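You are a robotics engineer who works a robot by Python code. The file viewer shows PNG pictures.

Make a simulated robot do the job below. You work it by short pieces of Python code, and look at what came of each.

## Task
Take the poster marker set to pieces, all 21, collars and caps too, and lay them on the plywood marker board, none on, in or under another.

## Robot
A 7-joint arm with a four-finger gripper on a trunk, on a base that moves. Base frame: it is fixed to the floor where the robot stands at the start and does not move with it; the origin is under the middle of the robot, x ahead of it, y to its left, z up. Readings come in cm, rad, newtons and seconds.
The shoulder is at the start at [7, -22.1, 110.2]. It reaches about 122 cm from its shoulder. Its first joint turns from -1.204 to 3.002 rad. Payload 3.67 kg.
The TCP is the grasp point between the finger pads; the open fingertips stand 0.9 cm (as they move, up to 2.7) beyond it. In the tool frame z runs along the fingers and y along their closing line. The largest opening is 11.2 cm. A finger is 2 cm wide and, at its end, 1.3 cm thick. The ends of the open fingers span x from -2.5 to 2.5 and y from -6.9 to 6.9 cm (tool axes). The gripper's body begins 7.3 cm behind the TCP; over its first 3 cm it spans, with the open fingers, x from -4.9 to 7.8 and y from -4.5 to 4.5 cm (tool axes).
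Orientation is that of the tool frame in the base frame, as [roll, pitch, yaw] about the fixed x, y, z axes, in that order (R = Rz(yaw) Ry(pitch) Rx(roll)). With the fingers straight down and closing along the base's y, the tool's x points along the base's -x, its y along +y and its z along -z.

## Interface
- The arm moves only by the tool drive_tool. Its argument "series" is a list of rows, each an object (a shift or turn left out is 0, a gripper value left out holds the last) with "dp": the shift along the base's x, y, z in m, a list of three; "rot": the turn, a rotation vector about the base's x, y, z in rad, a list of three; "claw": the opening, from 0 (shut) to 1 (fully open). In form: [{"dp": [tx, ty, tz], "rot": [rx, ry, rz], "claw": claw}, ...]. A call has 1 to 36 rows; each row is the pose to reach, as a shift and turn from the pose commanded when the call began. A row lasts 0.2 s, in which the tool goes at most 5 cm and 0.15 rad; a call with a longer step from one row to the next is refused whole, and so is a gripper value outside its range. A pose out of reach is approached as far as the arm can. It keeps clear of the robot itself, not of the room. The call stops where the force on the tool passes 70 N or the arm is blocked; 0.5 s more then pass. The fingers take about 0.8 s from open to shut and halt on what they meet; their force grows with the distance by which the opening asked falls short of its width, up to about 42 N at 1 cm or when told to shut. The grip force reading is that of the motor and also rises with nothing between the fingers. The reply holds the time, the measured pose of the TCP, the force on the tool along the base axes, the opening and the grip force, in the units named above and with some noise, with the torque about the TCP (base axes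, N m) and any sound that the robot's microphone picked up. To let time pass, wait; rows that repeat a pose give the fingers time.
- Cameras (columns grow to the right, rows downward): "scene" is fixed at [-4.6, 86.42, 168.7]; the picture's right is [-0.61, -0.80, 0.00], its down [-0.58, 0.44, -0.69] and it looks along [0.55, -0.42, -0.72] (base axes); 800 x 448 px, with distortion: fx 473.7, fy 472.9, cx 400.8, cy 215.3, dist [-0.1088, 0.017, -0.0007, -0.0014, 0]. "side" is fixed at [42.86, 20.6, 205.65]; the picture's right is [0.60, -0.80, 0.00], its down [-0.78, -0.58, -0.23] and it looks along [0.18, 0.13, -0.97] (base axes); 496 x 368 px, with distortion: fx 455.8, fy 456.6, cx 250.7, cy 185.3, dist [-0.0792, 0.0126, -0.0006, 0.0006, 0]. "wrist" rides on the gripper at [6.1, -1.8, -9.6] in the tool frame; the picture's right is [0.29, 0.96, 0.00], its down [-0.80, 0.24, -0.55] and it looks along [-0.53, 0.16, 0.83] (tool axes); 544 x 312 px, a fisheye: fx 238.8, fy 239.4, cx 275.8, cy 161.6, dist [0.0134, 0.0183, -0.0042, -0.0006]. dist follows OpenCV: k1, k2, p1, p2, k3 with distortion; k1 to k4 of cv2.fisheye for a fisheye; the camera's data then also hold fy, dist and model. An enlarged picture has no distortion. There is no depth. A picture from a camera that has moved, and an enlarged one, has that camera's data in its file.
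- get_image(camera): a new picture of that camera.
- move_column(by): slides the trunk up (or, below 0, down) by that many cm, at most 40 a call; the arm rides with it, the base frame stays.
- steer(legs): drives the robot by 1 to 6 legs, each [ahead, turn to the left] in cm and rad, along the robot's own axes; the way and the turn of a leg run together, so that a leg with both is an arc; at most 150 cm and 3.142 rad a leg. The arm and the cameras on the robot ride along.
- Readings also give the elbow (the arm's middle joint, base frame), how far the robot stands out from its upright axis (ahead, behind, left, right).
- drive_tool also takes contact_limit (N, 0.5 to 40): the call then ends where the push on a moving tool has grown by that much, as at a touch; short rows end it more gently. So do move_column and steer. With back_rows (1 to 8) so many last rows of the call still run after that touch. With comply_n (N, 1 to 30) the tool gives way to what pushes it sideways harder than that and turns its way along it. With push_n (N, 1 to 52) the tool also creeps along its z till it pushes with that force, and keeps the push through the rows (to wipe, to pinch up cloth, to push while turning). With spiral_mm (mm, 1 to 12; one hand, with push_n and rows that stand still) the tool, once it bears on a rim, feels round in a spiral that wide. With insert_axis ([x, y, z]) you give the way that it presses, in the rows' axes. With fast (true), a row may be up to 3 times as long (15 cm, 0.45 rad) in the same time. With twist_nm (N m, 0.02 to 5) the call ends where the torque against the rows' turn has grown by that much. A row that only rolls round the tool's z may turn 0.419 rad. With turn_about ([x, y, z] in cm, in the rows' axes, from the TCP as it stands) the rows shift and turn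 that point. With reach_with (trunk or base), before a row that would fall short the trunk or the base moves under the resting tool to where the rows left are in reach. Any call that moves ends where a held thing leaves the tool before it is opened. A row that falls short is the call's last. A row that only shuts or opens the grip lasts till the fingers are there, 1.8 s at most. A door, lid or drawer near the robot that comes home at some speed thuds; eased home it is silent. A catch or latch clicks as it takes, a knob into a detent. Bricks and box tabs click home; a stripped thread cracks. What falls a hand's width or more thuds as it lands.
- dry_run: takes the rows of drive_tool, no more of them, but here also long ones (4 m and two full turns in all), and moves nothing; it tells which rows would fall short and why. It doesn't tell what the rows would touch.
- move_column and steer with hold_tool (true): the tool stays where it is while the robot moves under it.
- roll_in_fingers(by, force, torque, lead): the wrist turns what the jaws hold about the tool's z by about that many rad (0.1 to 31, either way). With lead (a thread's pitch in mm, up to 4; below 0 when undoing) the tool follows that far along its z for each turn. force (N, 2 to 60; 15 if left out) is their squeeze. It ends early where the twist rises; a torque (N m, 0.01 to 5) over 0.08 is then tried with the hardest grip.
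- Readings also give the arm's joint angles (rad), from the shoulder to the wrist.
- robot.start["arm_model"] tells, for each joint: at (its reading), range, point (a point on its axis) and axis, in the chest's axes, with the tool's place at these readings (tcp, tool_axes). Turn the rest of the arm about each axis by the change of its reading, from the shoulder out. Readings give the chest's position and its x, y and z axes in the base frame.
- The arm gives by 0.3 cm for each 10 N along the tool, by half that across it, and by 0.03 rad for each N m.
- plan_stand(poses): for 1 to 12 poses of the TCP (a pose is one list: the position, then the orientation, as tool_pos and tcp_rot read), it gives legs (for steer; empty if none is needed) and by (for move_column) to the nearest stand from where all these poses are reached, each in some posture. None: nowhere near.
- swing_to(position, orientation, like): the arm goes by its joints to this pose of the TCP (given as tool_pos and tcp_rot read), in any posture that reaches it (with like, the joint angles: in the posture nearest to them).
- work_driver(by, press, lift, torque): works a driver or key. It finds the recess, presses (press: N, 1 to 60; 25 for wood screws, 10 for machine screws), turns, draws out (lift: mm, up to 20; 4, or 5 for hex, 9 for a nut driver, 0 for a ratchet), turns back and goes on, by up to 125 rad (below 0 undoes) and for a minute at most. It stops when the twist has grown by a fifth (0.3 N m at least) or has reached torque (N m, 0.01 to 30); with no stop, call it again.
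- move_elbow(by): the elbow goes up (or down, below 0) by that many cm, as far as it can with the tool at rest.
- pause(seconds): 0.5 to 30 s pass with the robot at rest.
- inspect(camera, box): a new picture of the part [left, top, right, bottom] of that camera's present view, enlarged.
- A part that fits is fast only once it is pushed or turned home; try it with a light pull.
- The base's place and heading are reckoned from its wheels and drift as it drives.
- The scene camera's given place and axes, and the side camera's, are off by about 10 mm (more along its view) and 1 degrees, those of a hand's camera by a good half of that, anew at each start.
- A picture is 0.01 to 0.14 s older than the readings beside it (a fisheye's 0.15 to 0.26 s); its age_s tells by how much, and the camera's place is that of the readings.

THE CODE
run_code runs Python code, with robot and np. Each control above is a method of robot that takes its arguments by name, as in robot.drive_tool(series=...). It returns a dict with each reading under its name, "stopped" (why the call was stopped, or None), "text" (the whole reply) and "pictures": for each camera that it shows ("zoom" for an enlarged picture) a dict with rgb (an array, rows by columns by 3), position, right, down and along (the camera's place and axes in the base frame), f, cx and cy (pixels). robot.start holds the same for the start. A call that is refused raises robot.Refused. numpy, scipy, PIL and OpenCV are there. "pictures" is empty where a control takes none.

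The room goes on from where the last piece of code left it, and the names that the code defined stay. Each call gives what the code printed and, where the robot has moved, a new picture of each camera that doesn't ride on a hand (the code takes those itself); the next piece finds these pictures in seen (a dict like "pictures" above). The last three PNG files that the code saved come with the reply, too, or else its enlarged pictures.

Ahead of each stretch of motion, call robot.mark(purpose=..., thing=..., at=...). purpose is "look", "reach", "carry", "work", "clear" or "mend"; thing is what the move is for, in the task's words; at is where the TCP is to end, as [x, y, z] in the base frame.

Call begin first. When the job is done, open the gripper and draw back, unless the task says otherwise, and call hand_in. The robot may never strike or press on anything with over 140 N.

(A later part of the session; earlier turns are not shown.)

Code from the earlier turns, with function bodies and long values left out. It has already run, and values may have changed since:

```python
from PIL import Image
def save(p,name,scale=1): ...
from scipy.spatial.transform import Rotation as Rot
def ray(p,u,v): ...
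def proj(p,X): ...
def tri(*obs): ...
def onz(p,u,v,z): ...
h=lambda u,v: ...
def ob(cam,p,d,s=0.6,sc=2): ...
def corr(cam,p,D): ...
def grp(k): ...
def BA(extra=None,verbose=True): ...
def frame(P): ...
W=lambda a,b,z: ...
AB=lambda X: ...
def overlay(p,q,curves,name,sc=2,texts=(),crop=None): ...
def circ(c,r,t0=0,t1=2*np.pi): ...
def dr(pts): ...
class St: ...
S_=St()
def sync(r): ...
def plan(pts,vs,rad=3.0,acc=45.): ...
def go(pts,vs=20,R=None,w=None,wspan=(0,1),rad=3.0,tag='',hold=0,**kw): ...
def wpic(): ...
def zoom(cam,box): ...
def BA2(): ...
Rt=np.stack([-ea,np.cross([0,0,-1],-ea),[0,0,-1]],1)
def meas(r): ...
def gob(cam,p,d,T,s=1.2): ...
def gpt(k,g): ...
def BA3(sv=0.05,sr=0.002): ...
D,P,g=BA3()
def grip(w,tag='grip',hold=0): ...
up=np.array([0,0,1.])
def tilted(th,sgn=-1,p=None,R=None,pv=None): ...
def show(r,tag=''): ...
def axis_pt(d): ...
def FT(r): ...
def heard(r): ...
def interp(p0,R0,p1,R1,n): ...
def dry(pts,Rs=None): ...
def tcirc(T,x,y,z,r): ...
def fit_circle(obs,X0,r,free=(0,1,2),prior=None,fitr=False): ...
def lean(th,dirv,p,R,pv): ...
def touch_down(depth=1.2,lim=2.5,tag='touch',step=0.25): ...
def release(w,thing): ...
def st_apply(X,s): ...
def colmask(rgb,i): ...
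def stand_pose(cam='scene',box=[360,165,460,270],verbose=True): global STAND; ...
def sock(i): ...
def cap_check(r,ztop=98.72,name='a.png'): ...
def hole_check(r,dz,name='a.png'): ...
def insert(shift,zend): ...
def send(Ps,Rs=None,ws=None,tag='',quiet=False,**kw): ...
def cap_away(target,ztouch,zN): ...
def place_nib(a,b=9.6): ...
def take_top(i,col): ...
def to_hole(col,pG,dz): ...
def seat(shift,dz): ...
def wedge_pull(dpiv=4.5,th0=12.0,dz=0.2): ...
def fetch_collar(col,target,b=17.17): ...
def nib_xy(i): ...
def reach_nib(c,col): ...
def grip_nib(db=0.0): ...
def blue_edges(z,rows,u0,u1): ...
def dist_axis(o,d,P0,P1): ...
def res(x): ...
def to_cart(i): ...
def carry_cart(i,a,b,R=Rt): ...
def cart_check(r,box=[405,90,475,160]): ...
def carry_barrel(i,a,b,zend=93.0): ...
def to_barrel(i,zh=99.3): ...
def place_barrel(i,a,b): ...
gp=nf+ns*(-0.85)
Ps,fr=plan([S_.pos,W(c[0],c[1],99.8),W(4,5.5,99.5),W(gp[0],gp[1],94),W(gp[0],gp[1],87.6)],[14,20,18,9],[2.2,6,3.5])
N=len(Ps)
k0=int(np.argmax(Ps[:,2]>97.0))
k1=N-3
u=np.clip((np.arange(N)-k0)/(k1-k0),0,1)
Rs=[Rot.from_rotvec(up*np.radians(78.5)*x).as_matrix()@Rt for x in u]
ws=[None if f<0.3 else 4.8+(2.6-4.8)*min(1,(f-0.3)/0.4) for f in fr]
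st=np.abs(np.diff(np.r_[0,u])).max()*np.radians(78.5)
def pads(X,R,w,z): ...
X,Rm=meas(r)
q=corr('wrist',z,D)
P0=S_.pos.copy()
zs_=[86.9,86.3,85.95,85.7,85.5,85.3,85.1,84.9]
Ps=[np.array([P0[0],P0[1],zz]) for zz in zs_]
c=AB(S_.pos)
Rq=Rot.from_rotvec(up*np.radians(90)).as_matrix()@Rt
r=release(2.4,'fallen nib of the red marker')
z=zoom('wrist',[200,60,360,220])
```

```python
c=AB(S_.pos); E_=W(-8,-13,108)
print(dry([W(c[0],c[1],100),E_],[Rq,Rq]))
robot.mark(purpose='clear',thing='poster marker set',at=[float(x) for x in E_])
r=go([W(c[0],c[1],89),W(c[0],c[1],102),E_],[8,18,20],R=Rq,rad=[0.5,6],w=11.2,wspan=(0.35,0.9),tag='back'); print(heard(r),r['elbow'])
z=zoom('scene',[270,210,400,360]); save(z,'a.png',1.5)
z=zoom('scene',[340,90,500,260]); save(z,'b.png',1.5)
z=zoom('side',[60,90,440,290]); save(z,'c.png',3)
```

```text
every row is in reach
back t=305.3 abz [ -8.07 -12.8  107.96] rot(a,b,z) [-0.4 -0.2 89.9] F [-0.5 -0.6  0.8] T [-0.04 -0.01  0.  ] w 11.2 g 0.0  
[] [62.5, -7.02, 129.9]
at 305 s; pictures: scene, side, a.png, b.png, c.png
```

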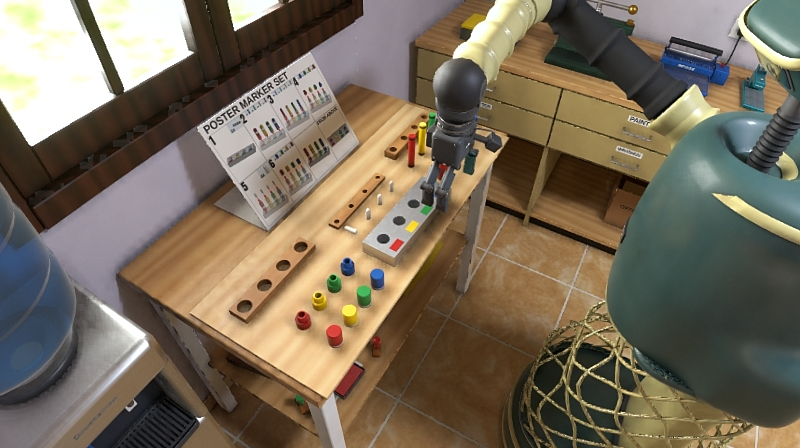

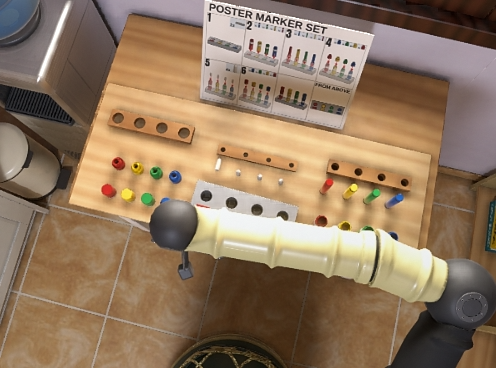

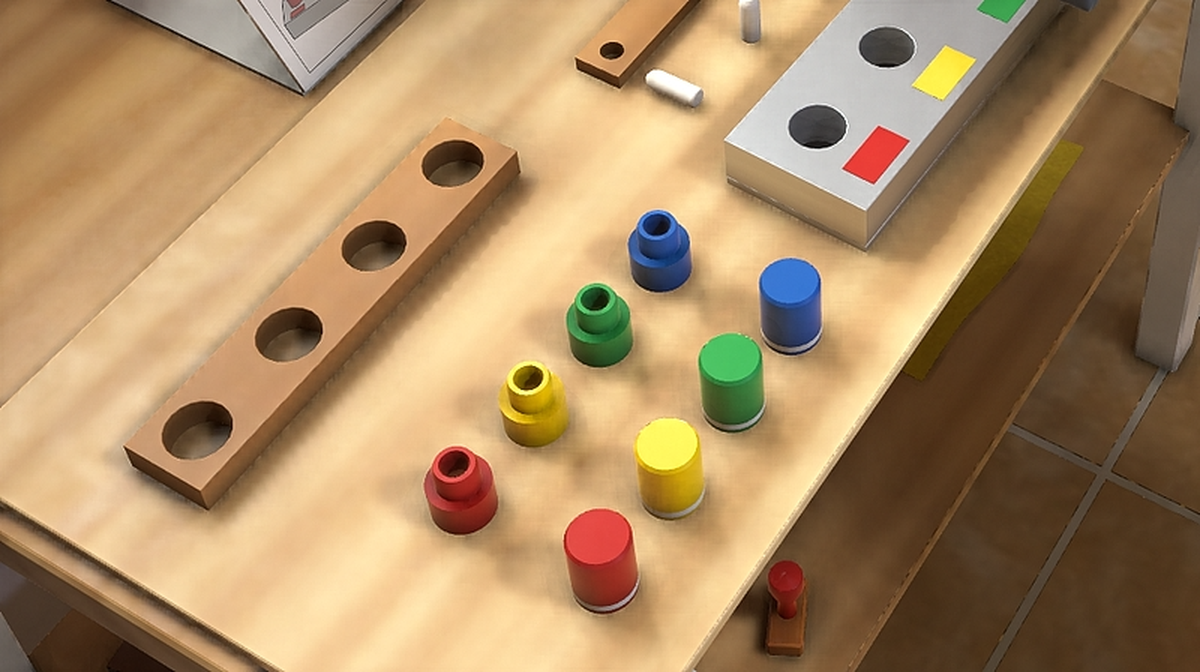

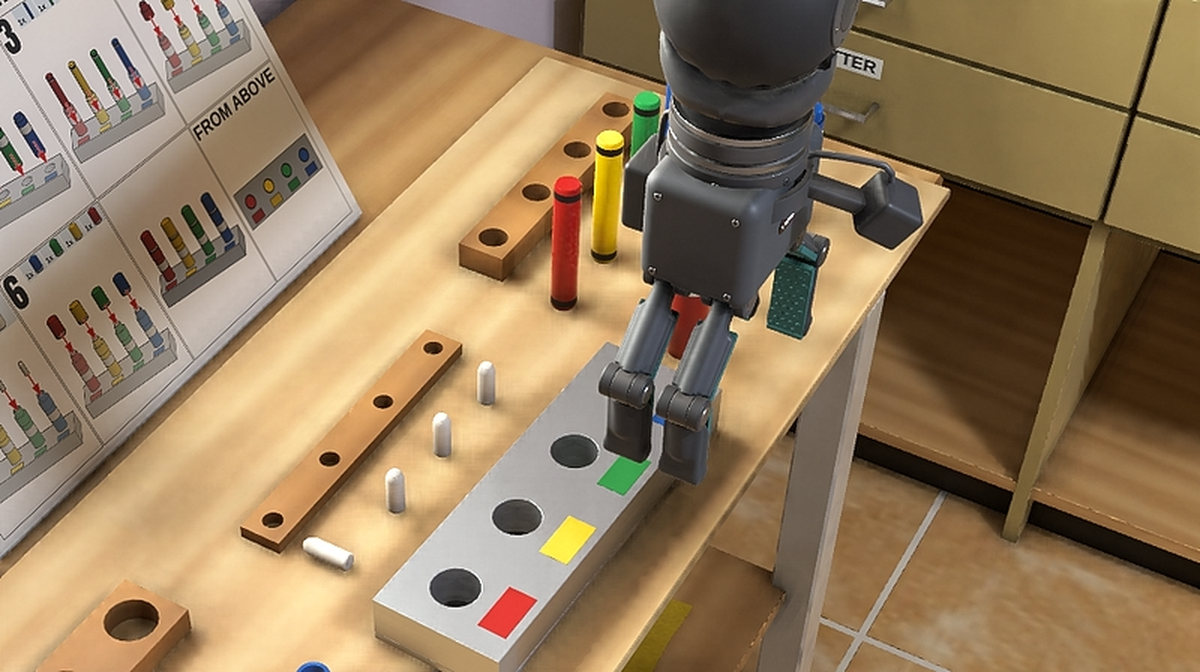

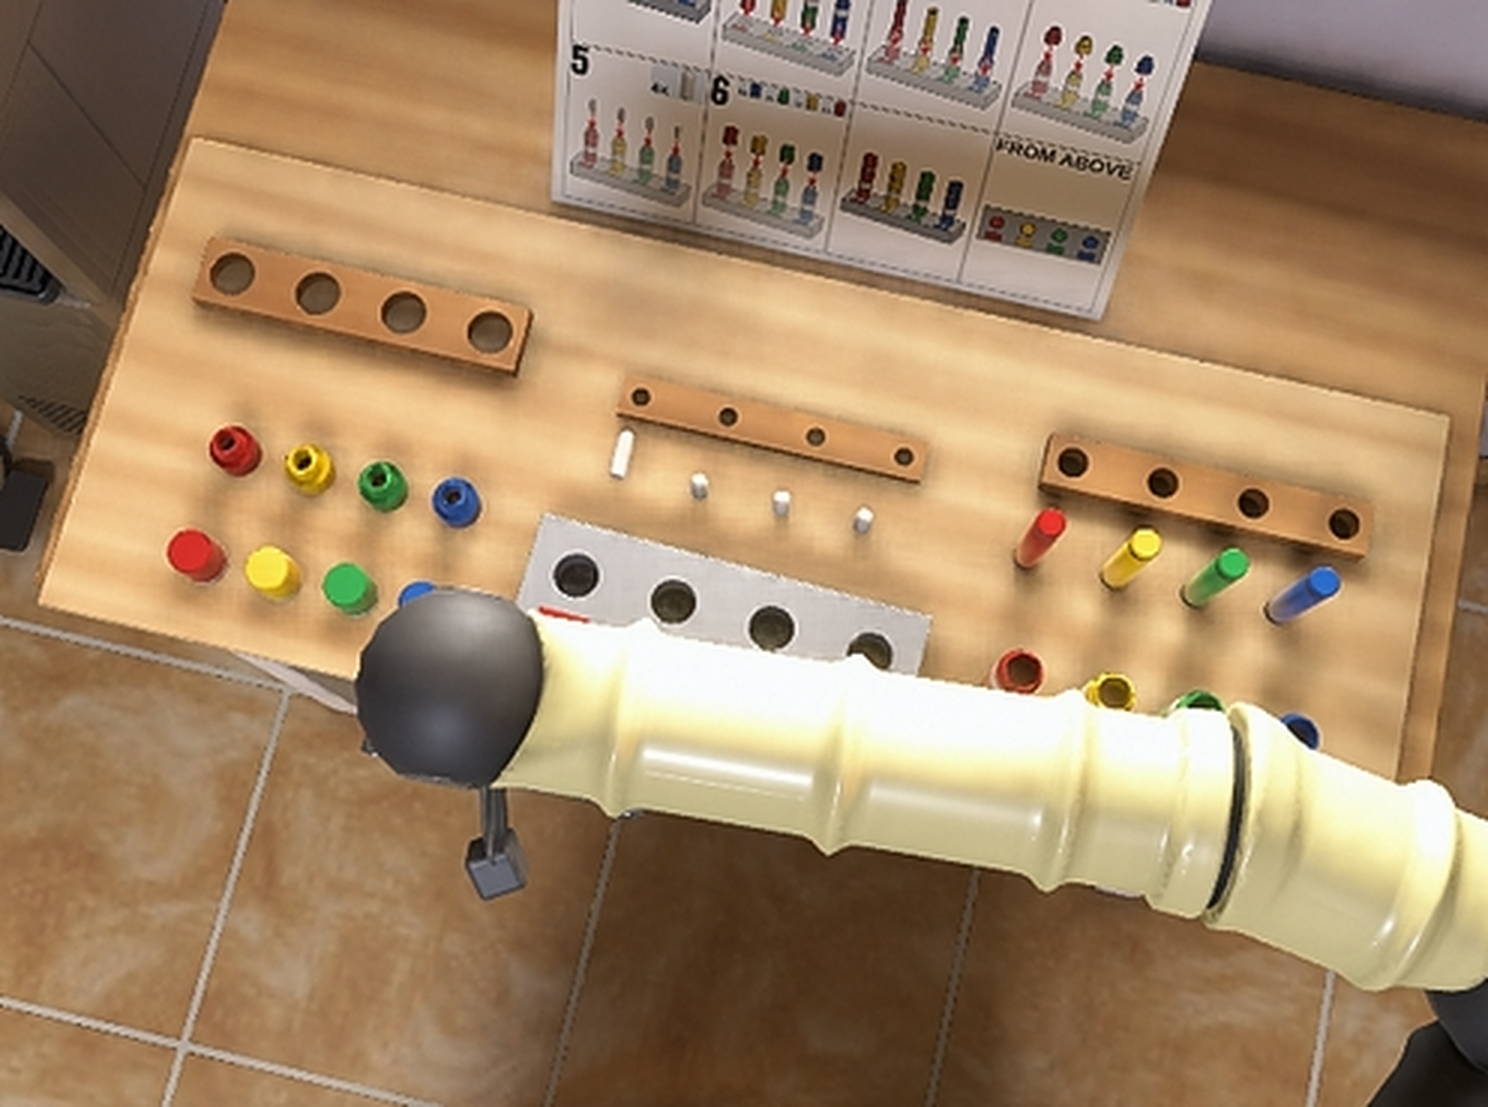

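```python
a0=np.asarray(robot.start['pictures']['scene']['rgb']).astype(np.uint8); a1=np.asarray(robot.get_image(camera='scene')['pictures']['scene']['rgb']).astype(np.uint8)
Image.fromarray(np.vstack([a0,a1])).resize((1200,1344),Image.LANCZOS).save('a.png')
b0=np.asarray(robot.start['pictures']['side']['rgb']).astype(np.uint8); b1=np.asarray(robot.get_image(camera='side')['pictures']['side']['rgb']).astype(np.uint8)
Image.fromarray(np.hstack([b0,b1])).resize((1488,552),Image.LANCZOS).save('b.png')
save(robot.get_image(camera='wrist')['pictures']['wrist'],'c.png',2)
```

```text
at 305 s; pictures: a.png, b.png, c.png
```

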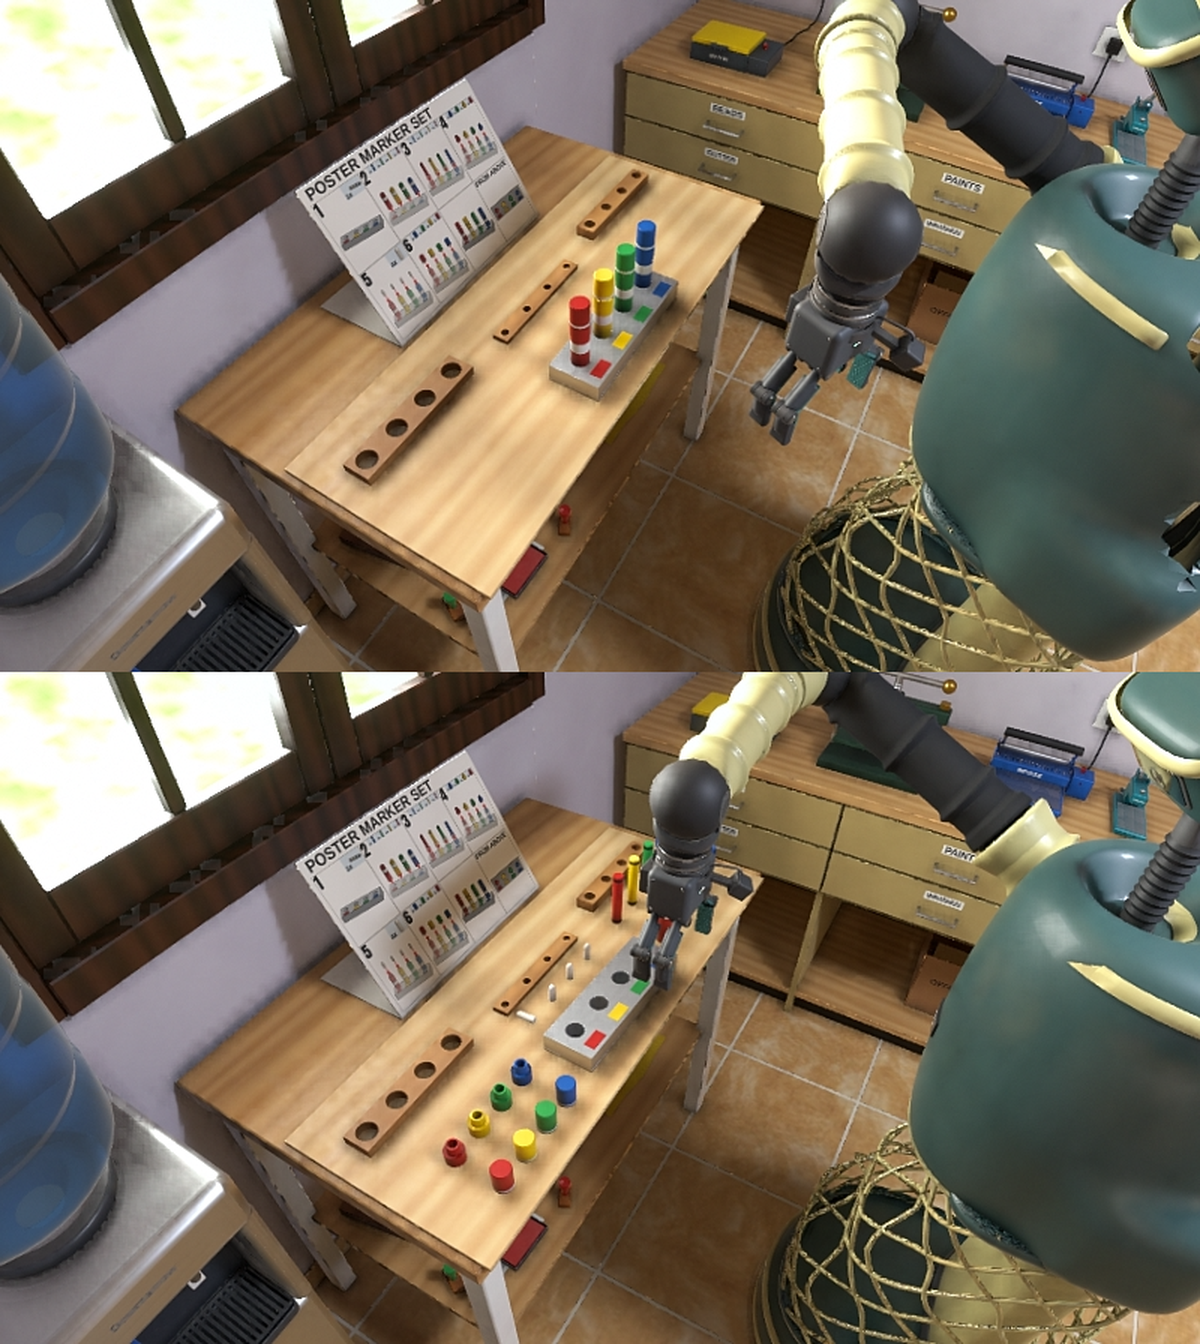

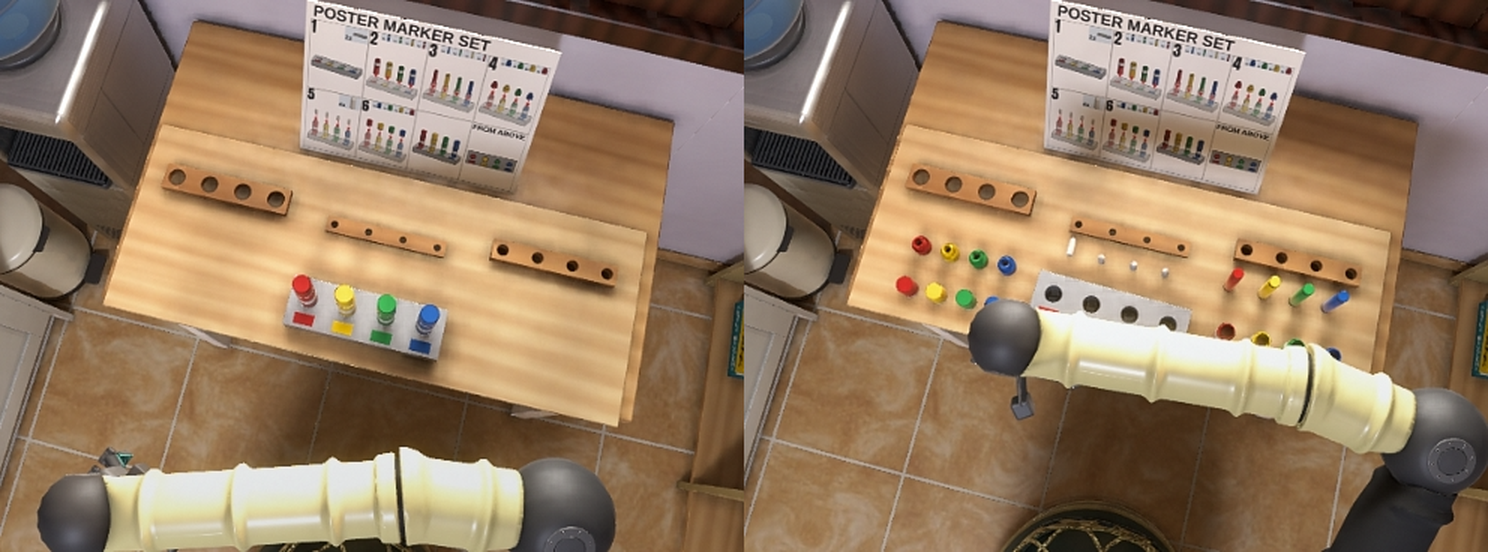

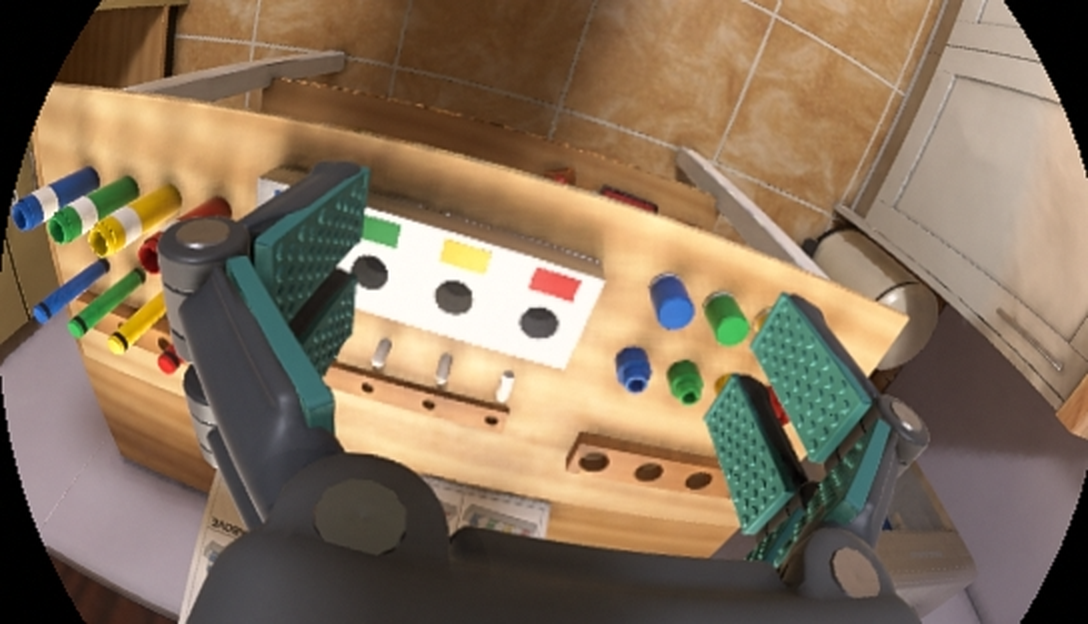

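Request:
hand_in()

```text
Handed in.
```

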